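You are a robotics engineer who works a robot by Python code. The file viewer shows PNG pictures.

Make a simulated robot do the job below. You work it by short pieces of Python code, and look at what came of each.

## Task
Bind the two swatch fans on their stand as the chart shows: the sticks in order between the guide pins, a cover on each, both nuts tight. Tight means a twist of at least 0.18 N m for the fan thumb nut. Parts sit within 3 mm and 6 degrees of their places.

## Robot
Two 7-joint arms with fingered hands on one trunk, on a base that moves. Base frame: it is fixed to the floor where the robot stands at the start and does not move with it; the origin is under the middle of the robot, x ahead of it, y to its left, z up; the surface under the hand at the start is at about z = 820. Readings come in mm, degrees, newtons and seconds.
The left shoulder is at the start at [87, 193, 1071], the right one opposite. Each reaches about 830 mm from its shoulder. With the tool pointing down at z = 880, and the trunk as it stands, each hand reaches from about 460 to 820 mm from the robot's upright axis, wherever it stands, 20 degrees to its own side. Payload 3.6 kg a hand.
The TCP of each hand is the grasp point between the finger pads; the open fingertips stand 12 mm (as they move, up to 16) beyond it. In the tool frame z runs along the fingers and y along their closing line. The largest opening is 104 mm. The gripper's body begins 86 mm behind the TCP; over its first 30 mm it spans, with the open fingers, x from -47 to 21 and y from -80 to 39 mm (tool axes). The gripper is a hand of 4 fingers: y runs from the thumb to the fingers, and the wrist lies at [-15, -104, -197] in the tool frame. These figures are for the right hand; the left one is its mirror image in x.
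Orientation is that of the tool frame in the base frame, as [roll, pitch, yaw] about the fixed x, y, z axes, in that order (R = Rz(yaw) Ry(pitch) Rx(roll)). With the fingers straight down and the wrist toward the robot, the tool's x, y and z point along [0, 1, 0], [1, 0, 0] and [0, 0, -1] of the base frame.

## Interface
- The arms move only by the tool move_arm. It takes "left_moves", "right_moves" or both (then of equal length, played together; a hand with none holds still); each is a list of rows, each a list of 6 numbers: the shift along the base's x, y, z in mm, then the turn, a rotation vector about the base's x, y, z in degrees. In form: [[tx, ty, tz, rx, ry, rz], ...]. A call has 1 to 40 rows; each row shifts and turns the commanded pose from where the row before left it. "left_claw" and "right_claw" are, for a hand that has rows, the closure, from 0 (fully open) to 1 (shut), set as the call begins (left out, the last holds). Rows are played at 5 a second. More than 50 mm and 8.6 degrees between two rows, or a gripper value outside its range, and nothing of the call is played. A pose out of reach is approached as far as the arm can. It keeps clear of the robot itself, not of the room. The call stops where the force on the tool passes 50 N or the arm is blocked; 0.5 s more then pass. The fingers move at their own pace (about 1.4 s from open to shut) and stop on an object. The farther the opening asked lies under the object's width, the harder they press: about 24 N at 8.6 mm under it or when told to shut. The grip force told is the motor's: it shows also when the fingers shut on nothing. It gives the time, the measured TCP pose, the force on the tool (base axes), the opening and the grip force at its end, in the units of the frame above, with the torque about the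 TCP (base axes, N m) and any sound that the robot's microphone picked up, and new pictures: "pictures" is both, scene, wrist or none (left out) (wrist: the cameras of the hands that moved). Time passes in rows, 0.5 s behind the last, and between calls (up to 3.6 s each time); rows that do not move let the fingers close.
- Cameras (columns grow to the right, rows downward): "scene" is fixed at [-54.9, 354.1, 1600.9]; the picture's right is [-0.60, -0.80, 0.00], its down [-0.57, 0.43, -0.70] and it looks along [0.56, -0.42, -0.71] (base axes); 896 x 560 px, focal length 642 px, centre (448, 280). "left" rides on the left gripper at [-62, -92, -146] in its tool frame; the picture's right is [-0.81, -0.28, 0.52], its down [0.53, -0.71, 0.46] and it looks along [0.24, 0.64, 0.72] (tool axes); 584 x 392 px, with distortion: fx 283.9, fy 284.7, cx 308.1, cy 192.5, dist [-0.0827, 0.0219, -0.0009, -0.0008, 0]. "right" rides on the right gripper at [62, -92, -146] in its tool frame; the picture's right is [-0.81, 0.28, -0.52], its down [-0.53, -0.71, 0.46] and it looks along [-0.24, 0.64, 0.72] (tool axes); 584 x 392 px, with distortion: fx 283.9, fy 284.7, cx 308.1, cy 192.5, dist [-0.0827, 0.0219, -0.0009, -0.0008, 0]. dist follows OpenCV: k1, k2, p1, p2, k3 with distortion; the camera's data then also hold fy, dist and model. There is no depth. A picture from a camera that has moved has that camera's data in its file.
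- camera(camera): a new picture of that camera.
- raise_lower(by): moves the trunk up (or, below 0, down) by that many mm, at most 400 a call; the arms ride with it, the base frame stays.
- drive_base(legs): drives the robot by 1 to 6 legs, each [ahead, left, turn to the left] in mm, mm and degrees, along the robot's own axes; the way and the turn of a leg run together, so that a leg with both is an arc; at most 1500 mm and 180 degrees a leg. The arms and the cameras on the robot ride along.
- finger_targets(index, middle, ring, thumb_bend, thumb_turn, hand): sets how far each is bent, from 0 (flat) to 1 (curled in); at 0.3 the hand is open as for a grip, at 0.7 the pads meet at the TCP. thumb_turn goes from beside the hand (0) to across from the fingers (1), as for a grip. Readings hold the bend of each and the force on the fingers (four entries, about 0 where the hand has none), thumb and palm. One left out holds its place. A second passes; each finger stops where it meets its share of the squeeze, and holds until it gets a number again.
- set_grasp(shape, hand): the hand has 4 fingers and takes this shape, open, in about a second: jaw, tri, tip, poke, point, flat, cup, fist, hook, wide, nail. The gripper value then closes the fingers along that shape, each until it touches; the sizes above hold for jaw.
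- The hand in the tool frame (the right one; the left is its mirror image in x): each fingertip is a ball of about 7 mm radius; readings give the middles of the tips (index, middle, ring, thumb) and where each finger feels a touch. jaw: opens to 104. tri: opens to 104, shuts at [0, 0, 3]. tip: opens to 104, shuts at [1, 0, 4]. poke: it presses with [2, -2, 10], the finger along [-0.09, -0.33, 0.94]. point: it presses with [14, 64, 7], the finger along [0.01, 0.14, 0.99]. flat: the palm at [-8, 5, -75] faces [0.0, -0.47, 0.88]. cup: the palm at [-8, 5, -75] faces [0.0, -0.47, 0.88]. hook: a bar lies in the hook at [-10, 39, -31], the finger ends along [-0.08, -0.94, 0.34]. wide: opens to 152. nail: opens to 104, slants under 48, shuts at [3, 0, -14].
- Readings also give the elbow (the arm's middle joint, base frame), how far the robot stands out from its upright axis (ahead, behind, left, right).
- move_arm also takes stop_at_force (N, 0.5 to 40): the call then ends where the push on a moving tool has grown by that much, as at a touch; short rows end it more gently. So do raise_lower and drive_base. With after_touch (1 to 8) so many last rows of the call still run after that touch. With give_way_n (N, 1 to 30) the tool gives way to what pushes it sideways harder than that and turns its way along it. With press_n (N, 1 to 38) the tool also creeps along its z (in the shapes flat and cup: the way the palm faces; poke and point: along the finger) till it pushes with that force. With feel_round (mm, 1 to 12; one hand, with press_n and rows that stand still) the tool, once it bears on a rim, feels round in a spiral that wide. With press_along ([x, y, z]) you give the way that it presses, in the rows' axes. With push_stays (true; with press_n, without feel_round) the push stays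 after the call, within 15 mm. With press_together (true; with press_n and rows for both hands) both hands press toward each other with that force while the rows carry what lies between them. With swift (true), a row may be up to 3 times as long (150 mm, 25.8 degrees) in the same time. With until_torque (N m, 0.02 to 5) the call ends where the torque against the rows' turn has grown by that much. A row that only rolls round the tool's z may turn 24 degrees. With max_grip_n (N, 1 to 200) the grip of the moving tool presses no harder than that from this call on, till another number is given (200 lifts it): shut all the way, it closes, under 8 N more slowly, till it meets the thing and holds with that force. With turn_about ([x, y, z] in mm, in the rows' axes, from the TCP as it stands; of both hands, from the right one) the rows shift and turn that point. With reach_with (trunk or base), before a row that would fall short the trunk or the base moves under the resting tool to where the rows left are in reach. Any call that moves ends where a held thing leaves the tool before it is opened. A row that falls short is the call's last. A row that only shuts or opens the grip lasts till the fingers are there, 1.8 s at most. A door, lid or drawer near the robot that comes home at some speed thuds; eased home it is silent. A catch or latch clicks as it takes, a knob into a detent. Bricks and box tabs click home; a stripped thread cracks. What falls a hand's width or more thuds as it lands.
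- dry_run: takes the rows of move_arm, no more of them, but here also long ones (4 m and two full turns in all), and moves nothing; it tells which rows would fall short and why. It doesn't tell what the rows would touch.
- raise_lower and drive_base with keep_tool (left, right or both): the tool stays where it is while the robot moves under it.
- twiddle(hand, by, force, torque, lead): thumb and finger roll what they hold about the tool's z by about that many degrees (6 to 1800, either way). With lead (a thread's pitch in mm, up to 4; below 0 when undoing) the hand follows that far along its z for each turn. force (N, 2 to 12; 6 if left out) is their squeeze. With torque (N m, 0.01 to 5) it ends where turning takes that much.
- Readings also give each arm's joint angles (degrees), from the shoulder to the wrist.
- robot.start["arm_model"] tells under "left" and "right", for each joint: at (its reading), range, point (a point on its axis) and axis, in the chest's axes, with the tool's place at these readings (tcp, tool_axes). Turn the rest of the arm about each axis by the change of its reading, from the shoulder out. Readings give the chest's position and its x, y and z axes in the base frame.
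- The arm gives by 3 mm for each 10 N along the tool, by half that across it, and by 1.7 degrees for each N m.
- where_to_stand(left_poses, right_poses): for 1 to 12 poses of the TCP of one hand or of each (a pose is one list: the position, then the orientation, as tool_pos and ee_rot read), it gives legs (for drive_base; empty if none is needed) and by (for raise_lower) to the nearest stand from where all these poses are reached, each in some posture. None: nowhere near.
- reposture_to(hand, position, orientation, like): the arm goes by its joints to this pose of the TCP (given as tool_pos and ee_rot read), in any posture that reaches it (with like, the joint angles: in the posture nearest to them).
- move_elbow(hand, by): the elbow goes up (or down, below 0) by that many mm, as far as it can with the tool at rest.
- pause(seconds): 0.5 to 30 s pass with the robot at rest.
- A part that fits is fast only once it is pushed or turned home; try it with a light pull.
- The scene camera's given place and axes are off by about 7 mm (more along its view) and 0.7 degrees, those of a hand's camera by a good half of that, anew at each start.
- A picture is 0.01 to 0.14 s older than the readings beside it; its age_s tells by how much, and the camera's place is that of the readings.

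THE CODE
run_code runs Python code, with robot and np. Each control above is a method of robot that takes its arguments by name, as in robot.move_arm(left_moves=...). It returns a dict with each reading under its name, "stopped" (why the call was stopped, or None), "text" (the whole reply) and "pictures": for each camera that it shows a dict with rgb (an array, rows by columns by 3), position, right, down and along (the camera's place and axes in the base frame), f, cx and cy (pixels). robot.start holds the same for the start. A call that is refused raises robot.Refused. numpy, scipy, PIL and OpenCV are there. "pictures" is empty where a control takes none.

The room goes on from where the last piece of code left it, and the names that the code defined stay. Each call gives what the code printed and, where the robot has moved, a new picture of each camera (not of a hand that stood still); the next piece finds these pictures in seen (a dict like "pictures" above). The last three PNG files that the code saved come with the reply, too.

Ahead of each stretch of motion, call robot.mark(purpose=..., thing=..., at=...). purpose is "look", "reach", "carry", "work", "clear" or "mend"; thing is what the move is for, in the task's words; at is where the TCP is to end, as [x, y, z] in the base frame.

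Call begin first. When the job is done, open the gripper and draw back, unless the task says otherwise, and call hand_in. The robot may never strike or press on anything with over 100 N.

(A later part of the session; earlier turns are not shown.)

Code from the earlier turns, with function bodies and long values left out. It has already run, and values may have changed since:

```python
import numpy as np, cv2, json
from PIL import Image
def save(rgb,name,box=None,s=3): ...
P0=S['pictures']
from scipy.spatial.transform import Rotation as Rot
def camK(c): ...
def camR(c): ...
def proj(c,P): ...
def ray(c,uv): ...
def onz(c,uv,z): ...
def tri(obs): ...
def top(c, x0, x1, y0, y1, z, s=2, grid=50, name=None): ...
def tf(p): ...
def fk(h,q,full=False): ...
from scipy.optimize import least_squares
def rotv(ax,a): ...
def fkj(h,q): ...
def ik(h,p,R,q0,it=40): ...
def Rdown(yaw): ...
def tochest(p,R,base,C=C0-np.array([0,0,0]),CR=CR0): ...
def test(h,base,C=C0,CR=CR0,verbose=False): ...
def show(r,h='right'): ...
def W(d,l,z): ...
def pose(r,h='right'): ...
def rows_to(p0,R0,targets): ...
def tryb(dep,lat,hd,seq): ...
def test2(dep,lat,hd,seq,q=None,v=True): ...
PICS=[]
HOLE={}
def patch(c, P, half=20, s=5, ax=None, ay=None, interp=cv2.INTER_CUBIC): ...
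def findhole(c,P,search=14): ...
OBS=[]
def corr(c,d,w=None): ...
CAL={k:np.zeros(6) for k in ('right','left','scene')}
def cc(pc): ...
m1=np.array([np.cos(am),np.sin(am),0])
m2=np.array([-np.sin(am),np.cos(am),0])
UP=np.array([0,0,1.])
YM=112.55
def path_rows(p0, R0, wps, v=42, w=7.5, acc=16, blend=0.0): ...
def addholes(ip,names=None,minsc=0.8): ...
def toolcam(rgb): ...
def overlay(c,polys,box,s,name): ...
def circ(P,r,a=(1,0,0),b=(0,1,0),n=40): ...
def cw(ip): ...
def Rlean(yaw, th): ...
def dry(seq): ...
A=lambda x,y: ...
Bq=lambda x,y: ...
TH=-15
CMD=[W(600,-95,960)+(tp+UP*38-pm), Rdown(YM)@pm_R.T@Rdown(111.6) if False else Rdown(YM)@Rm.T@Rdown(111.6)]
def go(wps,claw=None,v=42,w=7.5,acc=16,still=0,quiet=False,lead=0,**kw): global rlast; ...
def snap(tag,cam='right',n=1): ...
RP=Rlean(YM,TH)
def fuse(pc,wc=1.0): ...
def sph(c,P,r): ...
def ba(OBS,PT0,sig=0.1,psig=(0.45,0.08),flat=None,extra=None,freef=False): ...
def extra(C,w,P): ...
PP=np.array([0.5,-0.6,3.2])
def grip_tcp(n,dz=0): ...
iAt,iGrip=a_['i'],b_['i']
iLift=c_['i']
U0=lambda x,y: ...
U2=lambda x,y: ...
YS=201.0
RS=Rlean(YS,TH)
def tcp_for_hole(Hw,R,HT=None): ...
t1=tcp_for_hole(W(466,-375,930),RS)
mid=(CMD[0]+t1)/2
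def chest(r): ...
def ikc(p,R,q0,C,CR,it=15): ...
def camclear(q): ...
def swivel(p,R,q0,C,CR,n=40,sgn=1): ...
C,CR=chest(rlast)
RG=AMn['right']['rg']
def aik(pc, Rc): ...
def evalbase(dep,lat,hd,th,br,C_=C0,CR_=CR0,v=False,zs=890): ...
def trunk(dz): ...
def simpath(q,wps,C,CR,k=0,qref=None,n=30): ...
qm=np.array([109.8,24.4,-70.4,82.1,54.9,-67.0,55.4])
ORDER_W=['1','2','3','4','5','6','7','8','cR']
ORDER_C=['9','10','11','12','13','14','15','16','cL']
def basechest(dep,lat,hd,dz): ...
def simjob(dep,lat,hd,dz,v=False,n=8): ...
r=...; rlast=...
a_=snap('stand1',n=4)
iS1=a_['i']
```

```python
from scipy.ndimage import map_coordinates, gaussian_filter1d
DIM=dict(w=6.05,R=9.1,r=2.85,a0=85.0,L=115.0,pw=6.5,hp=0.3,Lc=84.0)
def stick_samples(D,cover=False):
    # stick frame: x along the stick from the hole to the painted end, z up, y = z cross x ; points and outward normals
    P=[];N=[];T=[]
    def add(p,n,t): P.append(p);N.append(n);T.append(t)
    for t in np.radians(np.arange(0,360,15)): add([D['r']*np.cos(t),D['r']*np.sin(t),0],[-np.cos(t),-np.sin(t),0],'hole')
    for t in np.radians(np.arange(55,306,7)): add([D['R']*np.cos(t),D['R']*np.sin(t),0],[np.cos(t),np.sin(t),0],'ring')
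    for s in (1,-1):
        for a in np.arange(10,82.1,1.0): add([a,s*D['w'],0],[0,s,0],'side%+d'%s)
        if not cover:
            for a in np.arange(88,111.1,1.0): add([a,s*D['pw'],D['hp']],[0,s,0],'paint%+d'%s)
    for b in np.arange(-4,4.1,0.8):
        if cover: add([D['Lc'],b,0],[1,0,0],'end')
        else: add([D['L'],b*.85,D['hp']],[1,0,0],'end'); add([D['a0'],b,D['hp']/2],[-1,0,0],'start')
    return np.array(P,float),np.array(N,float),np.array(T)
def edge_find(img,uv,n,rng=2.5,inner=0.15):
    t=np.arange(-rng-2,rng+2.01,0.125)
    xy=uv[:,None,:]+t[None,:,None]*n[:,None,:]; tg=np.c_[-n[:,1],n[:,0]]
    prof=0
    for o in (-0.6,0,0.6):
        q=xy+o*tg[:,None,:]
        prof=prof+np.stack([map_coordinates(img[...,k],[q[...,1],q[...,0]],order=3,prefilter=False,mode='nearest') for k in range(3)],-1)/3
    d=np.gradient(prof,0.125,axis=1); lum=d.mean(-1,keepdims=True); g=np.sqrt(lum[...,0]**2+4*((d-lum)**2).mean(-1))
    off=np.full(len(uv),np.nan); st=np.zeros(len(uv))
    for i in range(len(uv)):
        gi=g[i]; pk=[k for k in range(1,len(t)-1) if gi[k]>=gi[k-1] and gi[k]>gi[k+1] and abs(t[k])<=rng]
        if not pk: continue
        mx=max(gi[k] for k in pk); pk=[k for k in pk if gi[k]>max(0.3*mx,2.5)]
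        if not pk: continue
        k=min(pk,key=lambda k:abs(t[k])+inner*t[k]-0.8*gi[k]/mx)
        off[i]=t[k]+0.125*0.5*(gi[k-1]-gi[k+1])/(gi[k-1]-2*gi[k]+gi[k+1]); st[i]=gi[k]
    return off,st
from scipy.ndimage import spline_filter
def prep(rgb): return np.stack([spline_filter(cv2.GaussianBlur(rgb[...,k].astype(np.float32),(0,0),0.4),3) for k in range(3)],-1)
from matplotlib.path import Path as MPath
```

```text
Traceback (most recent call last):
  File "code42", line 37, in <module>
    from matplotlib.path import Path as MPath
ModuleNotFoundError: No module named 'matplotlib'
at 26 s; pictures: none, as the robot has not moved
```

```python
HM=np.zeros((392,584),np.uint8)
cv2.fillPoly(HM,[np.array([(292,233),(297,222),(325,178),(370,115),(584,115),(584,392),(480,392),(476,345),(430,310),(405,262),(395,268.5),(356,292),(336,298),(316,290),(288,282),(281,270),(284,256),(298,246),(316,246),(316,241),(308,245),(298,242)],np.int32)],1)
def stick_R(yaw0R,ang): return yaw0R@Rot.from_euler('ZYX',ang,degrees=True).as_matrix()
def fit_stick(c,p0,R0,D=DIM,cover=False,prior=(3,3,3,5,5,3),piv=60,mask=HM,rngs=(4,2.5,1.5,1.2),freeD=None,x0=None,img=None,use=None):
    # x = shift (stick axes, at the pinch) and yaw, pitch, roll about the pinch
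    img=prep(c['rgb']) if img is None else img; D=dict(D); freeD=freeD or []
    x=np.r_[np.zeros(6) if x0 is None else x0,[D[k] for k in freeD]]; pv=np.array([piv,0,-1.5])
    def world(x,P):
        R=stick_R(R0,x[3:6]); return p0+R0@(pv+x[:3])+(P-pv)@R.T
    def dims(x): d=dict(D); d.update(dict(zip(freeD,x[6:]))); return d
    for rng in rngs:
        P,N,T=stick_samples(dims(x),cover); uv=proj(c,world(x,P)); 
        tg=proj(c,world(x,P+0.2*np.cross([0,0,1],N)))-uv; n=np.c_[tg[:,1],-tg[:,0]]; n/=np.linalg.norm(n,axis=1)[:,None]
        n*=np.sign(((proj(c,world(x,P+0.2*N))-uv)*n).sum(1))[:,None]
        H,Wd=img.shape[:2]; ok=(uv[:,0]>4)&(uv[:,0]<Wd-5)&(uv[:,1]>4)&(uv[:,1]<H-5)
        if mask is not None:
            ui=np.clip(np.round(uv).astype(int),0,[Wd-1,H-1]); ok&=mask[ui[:,1],ui[:,0]]==0
        if use is not None: ok&=np.array([t not in use for t in T])
        off=np.full(len(P),np.nan); st=np.zeros(len(P)); 
        for sel,rr in ((ok&(T!='hole'),rng),(ok&(T=='hole'),min(rng,2.0))):
            if sel.any(): off[sel],st[sel]=edge_find(img,uv[sel],n[sel],rr)
        ok&=~np.isnan(off); tgt=uv+n*np.nan_to_num(off)[:,None]
        wt=np.clip(st/15,0.3,1)*np.where(np.char.startswith(T,'side')|np.char.startswith(T,'paint'),0.5,1)/0.25
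        def f(x):
            P_=stick_samples(dims(x),cover)[0] if freeD else P
            return np.r_[(((proj(c,world(x,P_[ok]))-tgt[ok])*n[ok]).sum(1))*wt[ok],x[:6]/np.array(prior)]
        s=least_squares(f,x,loss='cauchy',f_scale=1.5); x=s.x
    res=s.fun[:ok.sum()]/wt[ok]
    return dict(x=x,p=world(x,np.zeros((1,3)))[0],R=stick_R(R0,x[3:6]),D=dims(x),res={t:(int((T[ok]==t).sum()),round(float(np.median(res[T[ok]==t])),2)) for t in np.unique(T[ok])},rms=float(np.sqrt(np.mean(np.clip(res,-1,1)**2))),tgt=tgt[ok],sd=np.sqrt(np.diag(np.linalg.pinv(s.jac.T@s.jac))),cover=cover)
def outline(p,R,D=DIM,cover=False):
    L=D['Lc'] if cover else D['L']; w=D['w']
    o=[circ([0,0,0],D['r']),circ([0,0,0],D['R'])]
    if cover: o.append(np.array([[7,w,0],[L,w,0],[L,-w,0],[7,-w,0]]))
    else:
        o.append(np.array([[7,w,0],[D['a0'],w,0],[D['a0'],-w,0],[7,-w,0]])); pw=D['pw']; o.append(np.array([[D['a0'],pw,.3],[L,pw,.3],[L,-pw,.3],[D['a0'],-pw,.3]]))
    return [(p+q@R.T,(0,255,0)) for q in o]
RM=np.c_[m2,-m1,UP]
addholes(iAt,['cL','9','5','14','15'],0.7); addholes(iLift,['cL','9','5','14','15','2'],0.7)
B=ba(OBS,HOLE,flat=list(HOLE),extra=extra); CAL.update(B['cal']); HOLE.update(B['P']); print(np.round(CAL['right'],2),tf(HOLE['1']),B['w'][iAt],B['w'][iLift])
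for ip,n in ((7,'2'),(7,'9'),(4,'9'),(4,'2'),(4,'10'),(6,'2'),(iAt,'9'),(iAt,'2'),(iAt,'1')):
    F=fit_stick(cw(ip),HOLE[n],RM,prior=(1,1,.02,1,.02,.02),freeD=['w','R','r','a0','L','pw'])
    print(ip,n,np.round(F['x'][:6],2),{k:round(float(v),2) for k,v in F['D'].items()},round(F['rms'],2))
F=fit_stick(cw(7),HOLE['cL'],RM,cover=True,prior=(1,1,.02,1,.02,.02),freeD=['w','R','r','Lc']); print(np.round(F['x'][:6],2),F['D'])
```

```text
[('cL', 0.78, [0.59, -0.25]), ('9', 0.83, [0.61, -0.31]), ('5', 0.82, [0.65, -0.34]), ('14', 0.81, [0.78, -0.28]), ('15', 0.8, [0.9, -0.44])]
[('2', 0.8, [-0.86, 0.96]), ('cL', 0.83, [-0.7, -0.26]), ('9', 0.84, [-0.87, -0.32]), ('5', 0.82, [-1.02, -0.2]), ('14', 0.81, [-1.19, -0.17]), ('15', 0.8, [-1.44, -0.06])]
[ 1.72 -1.09 -6.48  0.24  0.12  0.25] [ 660.3 -120.4  839.5] [-0.26644767  0.12606826 -0.08276755  0.00338191  0.03543101  0.01021784] [ 0.57826126 -0.03530519 -0.04749712 -0.12266562 -0.00181351  0.10347508]
7 2 [-0.11 -0.2   0.   -0.11 -0.   -0.  ] {'w': 6.05, 'R': 9.06, 'r': 2.74, 'a0': 84.81, 'L': 115.42, 'pw': 6.71, 'hp': 0.3, 'Lc': 84.0} 0.23
7 9 [ 0.04 -0.11  0.    0.04  0.    0.  ] {'w': 6.01, 'R': 9.06, 'r': 2.68, 'a0': 84.65, 'L': 114.3, 'pw': 6.93, 'hp': 0.3, 'Lc': 84.0} 0.2
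4 9 [-0.04  0.03 -0.   -0.03 -0.   -0.  ] {'w': 6.31, 'R': 9.24, 'r': 2.54, 'a0': 84.63, 'L': 114.56, 'pw': 7.0, 'hp': 0.3, 'Lc': 84.0} 0.18
4 2 [ 0.05 -0.15  0.   -0.05 -0.   -0.  ] {'w': 6.25, 'R': 9.25, 'r': 2.52, 'a0': 84.8, 'L': 115.49, 'pw': 6.85, 'hp': 0.3, 'Lc': 84.0} 0.12
4 10 [ 0.05 -0.19  0.   -0.14 -0.   -0.  ] {'w': 6.11, 'R': 9.11, 'r': 2.62, 'a0': 84.71, 'L': 115.39, 'pw': 6.83, 'hp': 0.3, 'Lc': 84.0} 0.12
6 2 [-0.12 -0.22  0.   -0.14 -0.   -0.  ] {'w': 6.09, 'R': 9.07, 'r': 2.71, 'a0': 84.85, 'L': 115.54, 'pw': 6.71, 'hp': 0.3, 'Lc': 84.0} 0.23
11 9 [ 0.08 -0.04 -0.    0.13  0.    0.  ] {'w': 6.0, 'R': 9.07, 'r': 2.69, 'a0': 84.65, 'L': 114.25, 'pw': 6.96, 'hp': 0.3, 'Lc': 84.0} 0.26
11 2 [-0.08  0.94 -0.    0.55  0.    0.  ] {'w': 6.08, 'R': 9.05, 'r': 2.74, 'a0': 84.85, 'L': 115.43, 'pw': 6.69, 'hp': 0.3, 'Lc': 84.0} 0.37
11 1 [-0.08 -0.82  0.   -0.26 -0.   -0.  ] {'w': 5.92, 'R': 9.06, 'r': 2.69, 'a0': 84.79, 'L': 115.39, 'pw': 6.94, 'hp': 0.3, 'Lc': 84.0} 0.24
[ 0.09 -0.16  0.   -0.15  0.    0.  ] {'w': np.float64(6.028597834427143), 'R': np.float64(9.106914834595125), 'r': np.float64(2.5907624514041205), 'a0': 85.0, 'L': 115.0, 'pw': 6.5, 'hp': 0.3, 'Lc': np.float64(83.41802210370956)}
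at 26 s; pictures: none, as the robot has not moved
```

```python
DIM.update(w=6.03,R=9.06,r=2.72,a0=84.8,L=115.4,pw=6.8,Lc=83.5)
RT0=RP.T@RM; HT0=PP+RT0@np.array([-60,0,1.7]); print(HT0)
def fit_held(pc,x0=None,cover=False,prior=(1.5,2,1.0,4,8,5),name=None,**kw):
    c=toolcam(pc['c']['rgb']); F=fit_stick(c,HT0,RT0,cover=cover,prior=prior,x0=x0,**kw)
    F['im']=overlay(c,outline(F['p'],F['R'],DIM,cover)+[],(205,195,405,305),7,name); return F
ims=[]; x0=None
for ip in (iAt,iGrip,iLift,iS1):
    if ip==iS1: x0=x0+np.array([0,0,0,0,-3.5,0])
    F=fit_held(PICS[ip],x0); x0=F['x']; print(PICS[ip]['tag'],np.round(F['x'],2),np.round(F['sd'],2),np.round(F['p'],2),round(F['rms'],2),F['res']); ims.append(F['im'])
Image.fromarray(np.vstack(ims[2:])).save('a.png'); Fh=F
```

```text
[-57.0155572   -0.6        -13.97121661]
at1 [-0.52 -1.28 -0.17 -0.17 -0.51 -0.46] [0.08 0.12 0.19 0.18 0.3  0.54] [-57.71   0.49 -13.44] 0.27 {np.str_('end'): (11, 0.02), np.str_('hole'): (17, -0.05), np.str_('paint+1'): (24, -0.28), np.str_('paint-1'): (24, 0.04), np.str_('ring'): (27, 0.01), np.str_('side+1'): (18, 0.42), np.str_('side-1'): (13, -0.16), np.str_('start'): (11, 0.12)}
grip1 [-0.49  1.29  0.31  2.95 -0.92 -0.48] [0.09 0.14 0.24 0.19 0.32 0.6 ] [-57.6    1.18 -13.45] 0.33 {np.str_('end'): (11, 0.06), np.str_('hole'): (15, -0.04), np.str_('paint+1'): (24, -0.46), np.str_('paint-1'): (24, 0.03), np.str_('ring'): (25, 0.01), np.str_('side+1'): (16, 0.49), np.str_('side-1'): (16, -0.22), np.str_('start'): (11, 0.01)}
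lift1 [-0.58  1.64  0.77  3.35 -2.38 -3.63] [0.09 0.17 0.28 0.2  0.34 0.86] [-57.94   1.17 -12.44] 0.4 {np.str_('end'): (11, 0.04), np.str_('hole'): (15, -0.02), np.str_('paint+1'): (24, -0.34), np.str_('paint-1'): (24, -0.04), np.str_('ring'): (24, 0.06), np.str_('side+1'): (15, 0.85), np.str_('side-1'): (16, -0.26), np.str_('start'): (10, 0.1)}
stand1 [-0.56  1.25 -0.39  1.29 -2.87 -5.91] [0.12 0.2  0.32 0.26 0.45 0.87] [-58.42  -0.65 -10.82] 0.31 {np.str_('end'): (11, 0.01), np.str_('hole'): (22, 0.07), np.str_('paint+1'): (24, 0.11), np.str_('paint-1'): (24, -0.01), np.str_('ring'): (27, 0.02), np.str_('side+1'): (15, -0.24), np.str_('side-1'): (16, -0.09), np.str_('start'): (9, 0.19)}
at 26 s; pictures: a.png
```

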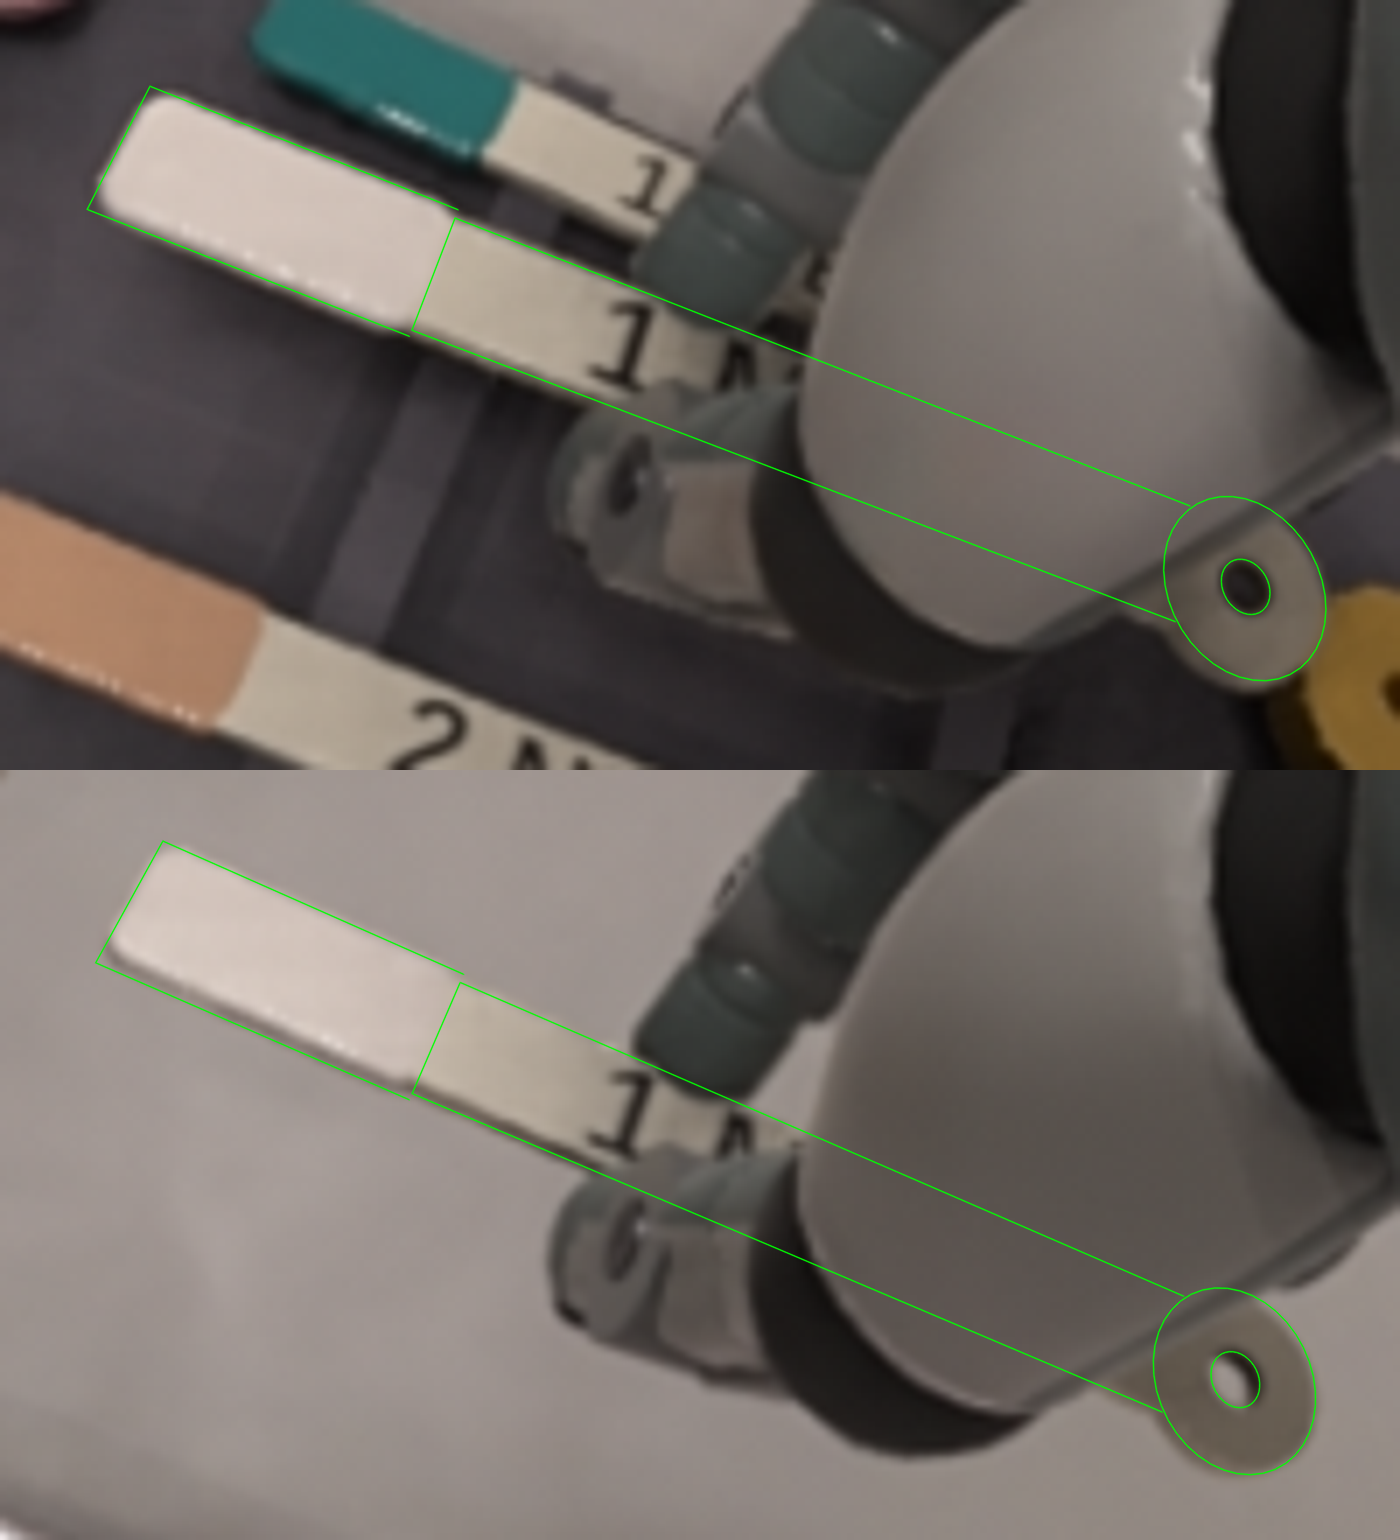

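```python
CMD[0]=np.mean([pose(rlast)[0],a_['pf'],a_['pf']],0)
r=go([(tcp_for_hole(W(470,-422,903),RS),RS)],v=25,acc=10)
a_=snap('stand2',n=4); fuse(a_,0); iS2=a_['i']; save(a_['c']['rgb'],'a.png',(130,190,460,392),4.2)
F=fit_held(a_,Fh['x']); print(np.round(F['x'],2),np.round(F['p'],2),round(F['rms'],2)); Fh=F
s_=snap('stand2','scene',n=4); save(s_['c']['rgb'],'b.png',(465,170,605,280),9)
```

```text
t 27.7 stop None pos [536.8, -239.3, 903.8] rot [179.8, -15.2, -158.9] F [0.5, 0.2, -0.2] T [-0.02, -0.02, -0.01] w 8.7 gf 5.7 ff [5.0, 0.0, 0.1, 0.1, 5.1, 0.0]
  tips [[1.6, 11.2, 3.6], [-9.4, -1.9, -58.9], [-24.6, -3.2, -66.0], [-0.5, -12.4, 2.5]] bend [0.66, 1.0, 1.0, 0.66, 1.0] q [61.6, 82.2, -69.8, 72.3, 131.3, -79.2, -94.7]
  rows 5 err [-0.54  0.52 -0.46] [0.11 0.26 0.05] elbow [385.7, -388.9, 1214.0]
[-0.85  0.61 -0.23  3.28 -2.62 -2.37] [-58.52   2.16 -11.29] 0.31
at 28 s; pictures: scene, right, a.png, b.png
```

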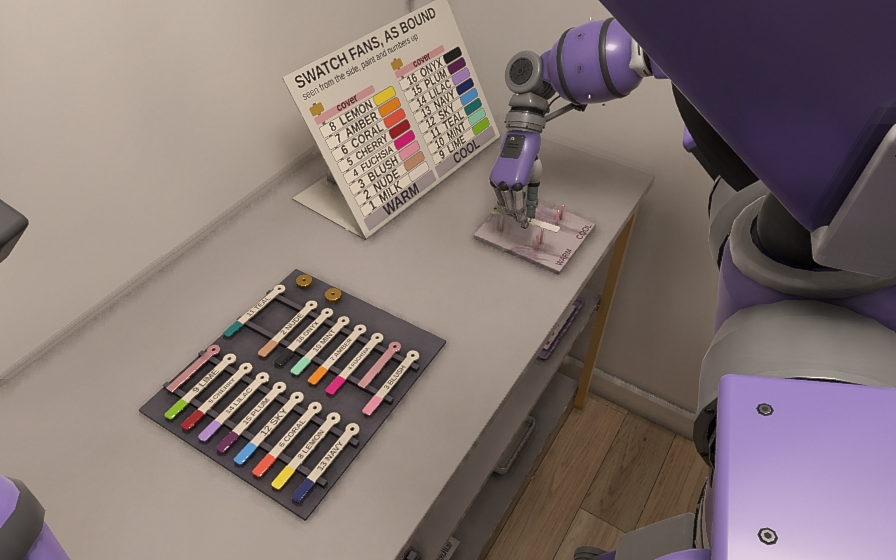

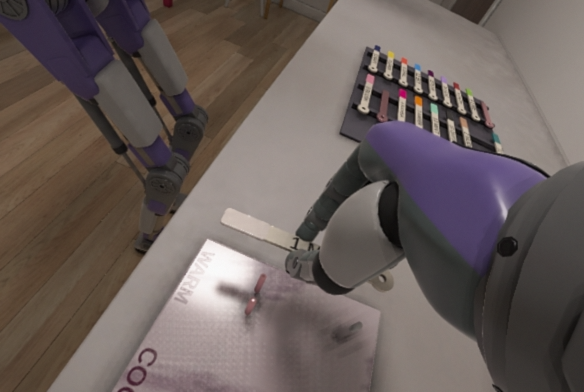

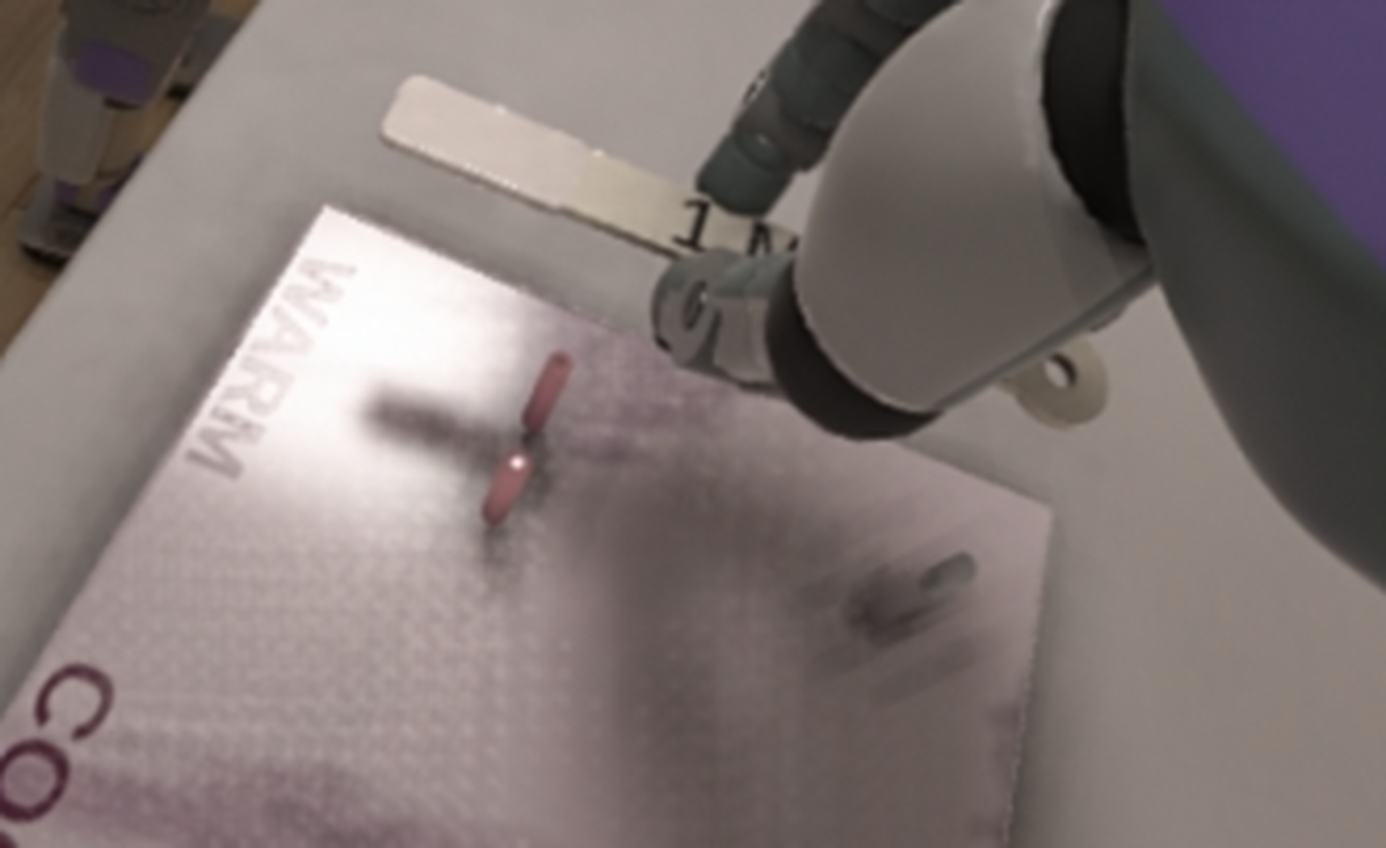

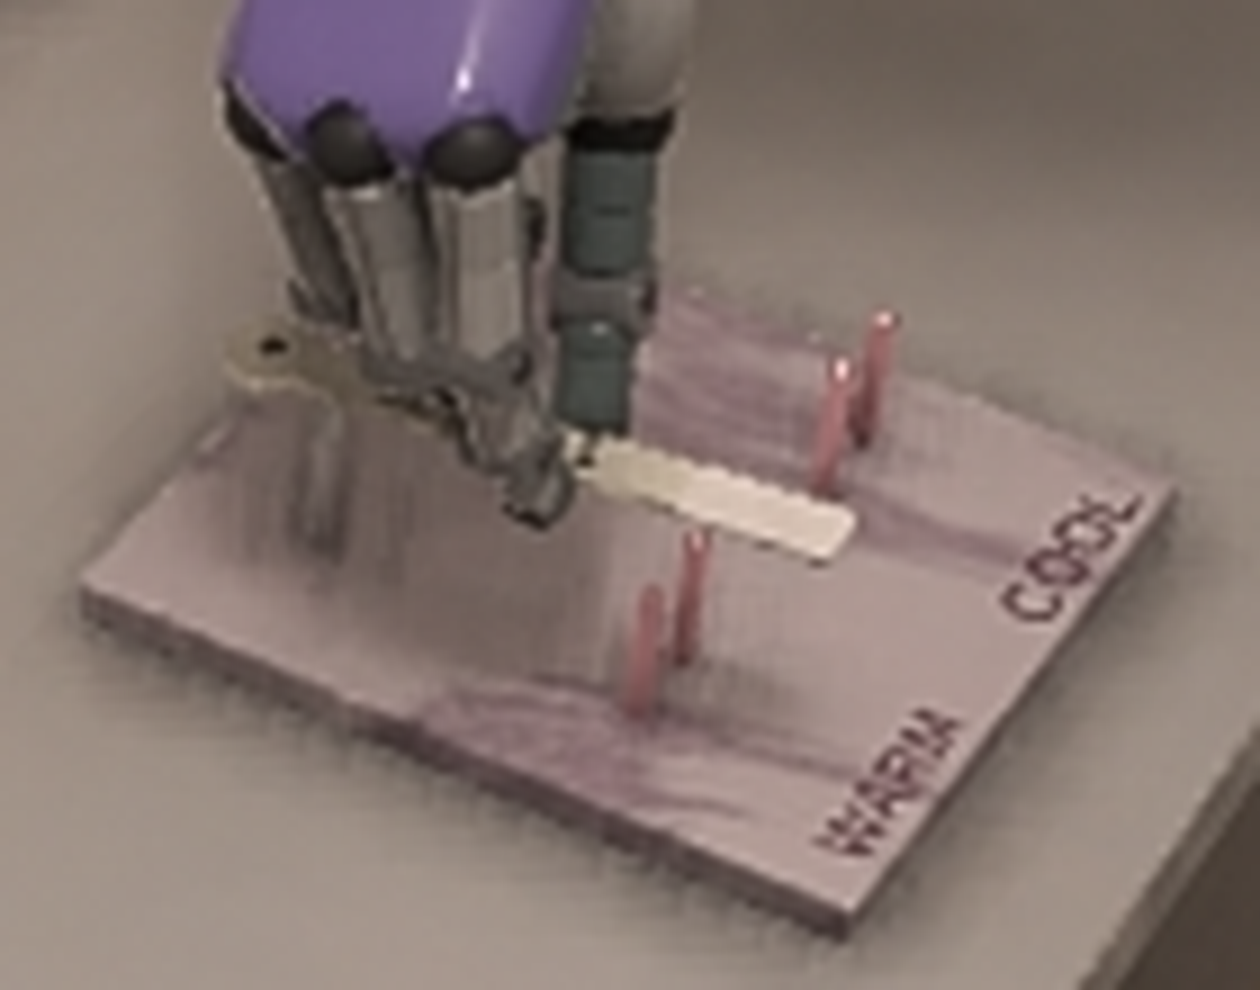

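```python
def enh(rgb,box,s,lo=None,hi=None):
    a=np.array(Image.fromarray(rgb).crop(box).resize((int((box[2]-box[0])*s),int((box[3]-box[1])*s)),Image.BICUBIC)).astype(float)
    lo=np.percentile(a,0.5) if lo is None else lo; hi=np.percentile(a,99.8) if hi is None else hi
    return np.clip((a-lo)/(hi-lo)*255,0,255).astype(np.uint8)
a_=snap('stand2b',n=12); fuse(a_,0); PICS[iS2]['c']['rgb']=a_['c']['rgb']
s_=snap('stand2','scene',n=12); iSS=s_['i']
Image.fromarray(np.hstack([enh(a_['c']['rgb'],(325,305,375,355),14),enh(a_['c']['rgb'],(232,268,282,318),14)])).save('a.png')
Image.fromarray(np.hstack([enh(s_['c']['rgb'],(485,198,520,238),18),enh(P0['scene']['rgb'],(485,198,520,238),18)])).save('b.png')
save(s_['c']['rgb'],'c.png',(465,170,605,280),9)
```

```text
at 28 s; pictures: a.png, b.png, c.png
```

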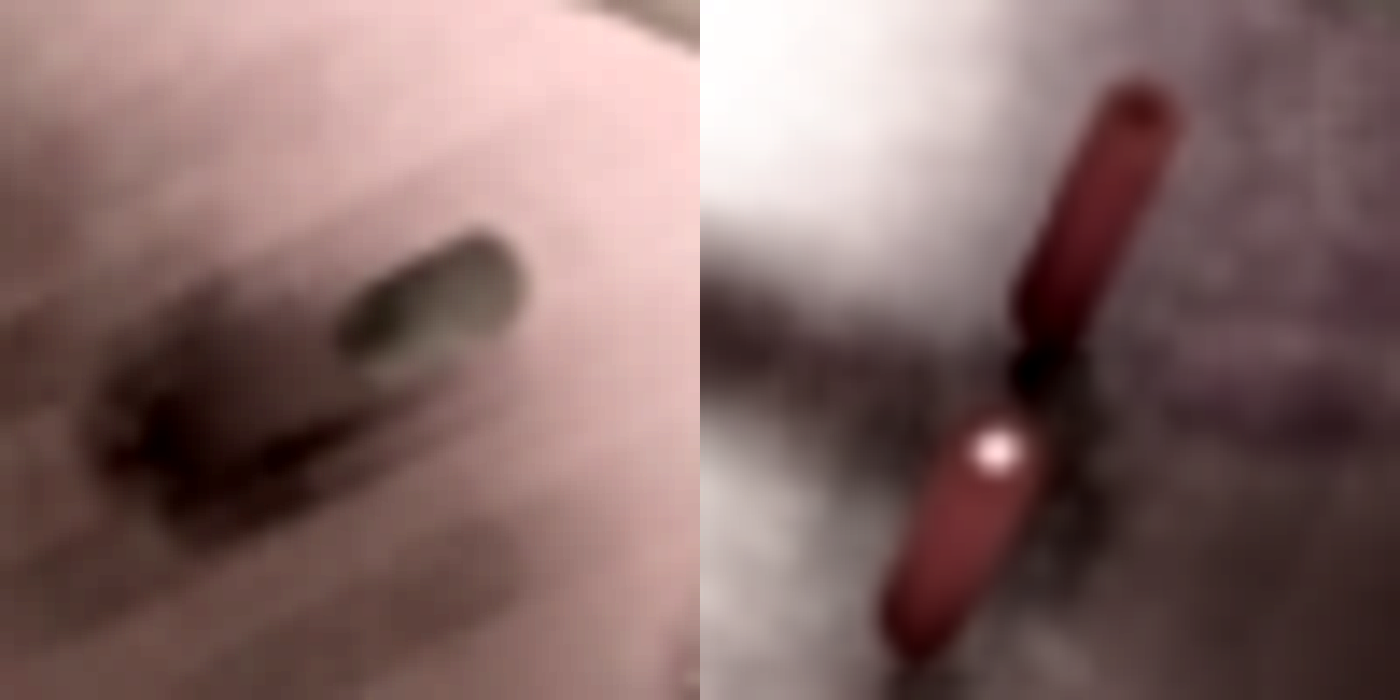

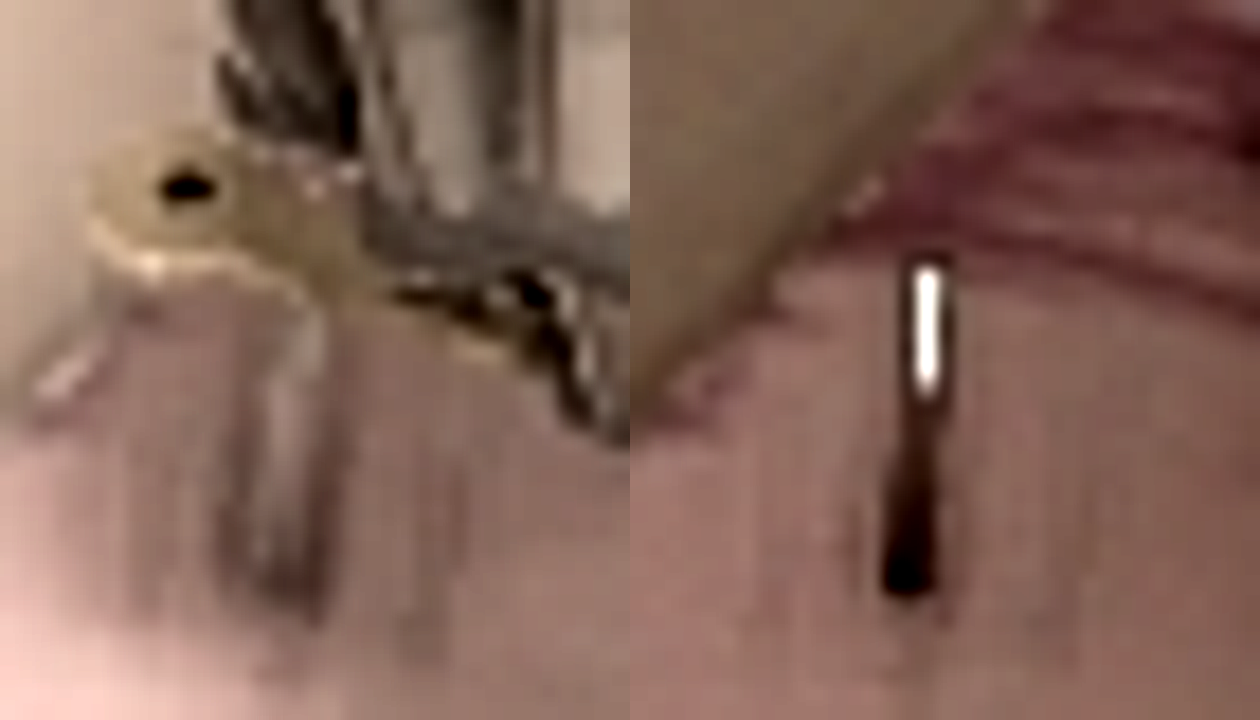

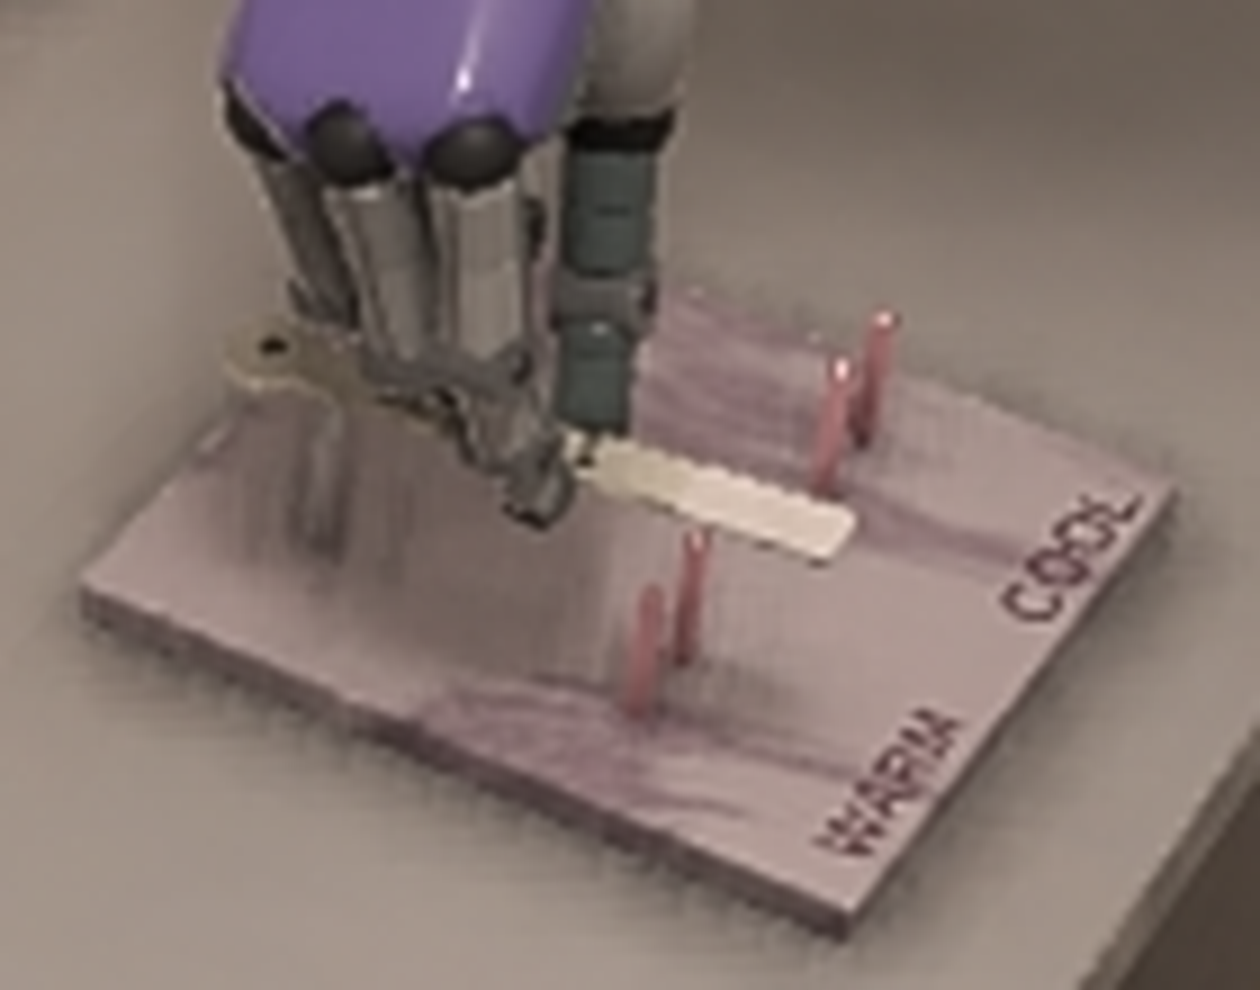

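```python
SK=['x','y','z','yaw','an','af','bl','br','sp','ag','sg','hg','rg','hp','rp']
p_=W(466,-441,834); SM=dict(x=p_[0],y=p_[1],z=834.,yaw=20.6,an=133.,af=35.,bl=35.,br=114.,sp=80.,ag=75.,sg=9.5,hg=33.,rg=2.5,hp=38.,rp=2.0)
def sframe(M):
    a=np.radians(M['yaw']); return np.array([M['x'],M['y'],M['z']]),np.array([np.cos(a),np.sin(a),0]),np.array([-np.sin(a),np.cos(a),0])
def stand_samples(M,cam,zlow=(4,4)):
    O,s1,s2=sframe(M); P=[];N=[];T=[]
    for t in np.linspace(.02,.98,60):
        a=-M['an']+t*(M['an']+M['af']); b=-M['br']+t*(M['br']+M['bl'])
        P+=[O+a*s1+M['bl']*s2,O+a*s1-M['br']*s2,O-M['an']*s1+b*s2,O+M['af']*s1+b*s2]; N+=[s2,-s2,-s1,s1]; T+=['left','right','near','far']
    Tg=[np.cross(UP,n) for n in N]
    for f in (0,1):
        for k,s in enumerate((1,-1)):
            b=O-M['ag']*s1+(s*M['sg']-f*M['sp'])*s2; top_=b+UP*(M['hg']-M['rg'])
            v=top_-cam; v/=np.linalg.norm(v); n=np.cross(v,UP); n/=np.linalg.norm(n); u=np.cross(n,v)
            for t in np.linspace(0,1,10):
                for sg in (1,-1): P.append(b+UP*(zlow[f]+t*(M['hg']-M['rg']-zlow[f]))+sg*M['rg']*n); N.append(sg*n); Tg.append(UP); T.append('pin%d%d'%(f,k))
            for t in np.radians(np.arange(15,166,15)):
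                d=np.cos(t)*n+np.sin(t)*u; P.append(top_+M['rg']*d); N.append(d); Tg.append(np.cross(v,d)); T.append('cap%d%d'%(f,k))
        b=O-f*M['sp']*s2; top_=b+UP*M['hp']; v=top_-cam; v/=np.linalg.norm(v); n=np.cross(v,UP); n/=np.linalg.norm(n); u=np.cross(UP,n); u*=np.sign(u@v)
        for t in np.linspace(0,11,8):
            for sg in (1,-1): P.append(top_-UP*t+sg*M['rp']*n); N.append(sg*n); Tg.append(UP); T.append('post%d'%f)
        for t in np.radians(np.arange(15,166,15)):
            d=np.cos(t)*n+np.sin(t)*u; P.append(top_+M['rp']*d); N.append(d); Tg.append(np.cross(UP,d)); T.append('tip%d'%f)
    return np.array(P),np.array(N),np.array(Tg),np.array(T)
def stand_polys(M,c):
    P,N,Tg,T=stand_samples(M,c['position']); return [(p,(0,255,0)) for p in P]
# first guess from corner points
cS=cw(iSS); cR2=cw(iS2); cR1=cw(iS1)
As=lambda x,y:(465+x/9-.5,170+y/9-.5); A2=lambda x,y:(130+x/4.2-.5,190+y/4.2-.5); A1=lambda x,y:(150+x/4.2-.5,180+y/4.2-.5)
for nm,ob in [('nearleft',[(cS,As(848,907)),(cR2,A2(326,204)),(cR1,A1(162,488))]),('farleft',[(cS,As(80,583)),(cR2,A2(1052,511)),(cR1,A1(908,791))]),
  ('pin0 cap',[(cS,As(653,596)),(cR2,(232+(1138-700)/14-.5,268+118/14-.5)),(cR1,A1(387,700))]),('pin1 cap',[(cS,As(695,545)),(cR2,(232+(995-700)/14-.5,268+460/14-.5)),(cR1,A1(338,817))]),
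  ('post tip',[(cS,(485+(928-630)/18-.5,198+268/18-.5)),(cR2,(325+483/14-.5,305+282/14-.5))]),('post base',[(cS,(485+(908-630)/18-.5,198+585/18-.5)),(cR2,(325+165/14-.5,305+440/14-.5))]),
  ('hole',[(cS,(485+188/18-.5,198+187/18-.5)),(cR2,proj(toolcam(None),Fh['p']))])]:
    P,e=tri(ob); print(nm,tf(P),e)
print(tf(PICS[iS2]['pf']+PICS[iS2]['Rf']@Fh['p']))
```

```text
nearleft [ 336.  -409.9  828.3] [array([-0.3 , -0.01]), array([-0.11, -0.17]), array([-0.5 ,  0.17])]
farleft [ 505.2 -412.6  828.2] [array([-0.8 , -0.61]), array([-0.47, -0.18]), array([-1.53, -0.15])]
pin0 cap [ 393.4 -435.4  859.9] [array([-0.51, -0.2 ]), array([-0.51,  0.5 ]), array([-0.74, -0.68])]
pin1 cap [ 393.3 -454.4  858.6] [array([-0.26, -0.12]), array([-0.42,  0.47]), array([-0.25, -0.63])]
post tip [ 469.6 -446.3  869.9] [array([-0.34, -0.24]), array([-1.02, -0.15])]
post base [ 469.1 -447.2  828.6] [array([-0.17, -0.11]), array([-0.43, -0.06])]
hole [ 469.1 -420.   898.3] [array([-0.37, -0.31]), array([-1.2 , -0.15])]
[ 469.4 -420.4  899.5]
at 28 s; pictures: none, as the robot has not moved
```

```python
overlay(cR2,[(HOLE[n],(0,255,0)) for n in HOLE],(330,35,510,165),7,'a.png')
save(s_['c']['rgb'],'b.png',(280,320,460,530),6)
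print(tri([(cR2,A2(326,204)),(cR1,A1(162,488))]),tri([(cR2,A2(1052,511)),(cR1,A1(908,791))]))
print('old views',tf(tri([(cw(0),U0(172,116)),(cR2,A2(1052,511))])[0]),tri([(cw(0),U0(172,116)),(cS,As(80,583))]),tri([(cw(0),U0(98,1020)),(cS,As(848,907))]),tri([(cw(0),U0(98,1020)),(cR2,A2(326,204))]))
```

```text
(array([ 462.95924779, -256.84203179,  826.63832107]), [array([0.12, 0.03]), array([-0.13, -0.03])]) (array([ 622.93146629, -196.44162469,  826.78744708]), [array([0.47, 0.15]), array([-0.47, -0.18])])
old views [ 505.6 -411.9  826.2] (array([ 618.29570043, -196.60632156,  829.84233937]), [array([-0.02,  0.11]), array([-0.09, -0.07])]) (array([ 459.14145503, -254.00999262,  833.4361323 ]), [array([-0.08, -0.34]), array([0.3 , 0.05])]) (array([ 461.47993751, -256.53590204,  824.19010183]), [array([-0.14, -0.42]), array([-0.76, -0.04])])
at 28 s; pictures: a.png, b.png
```

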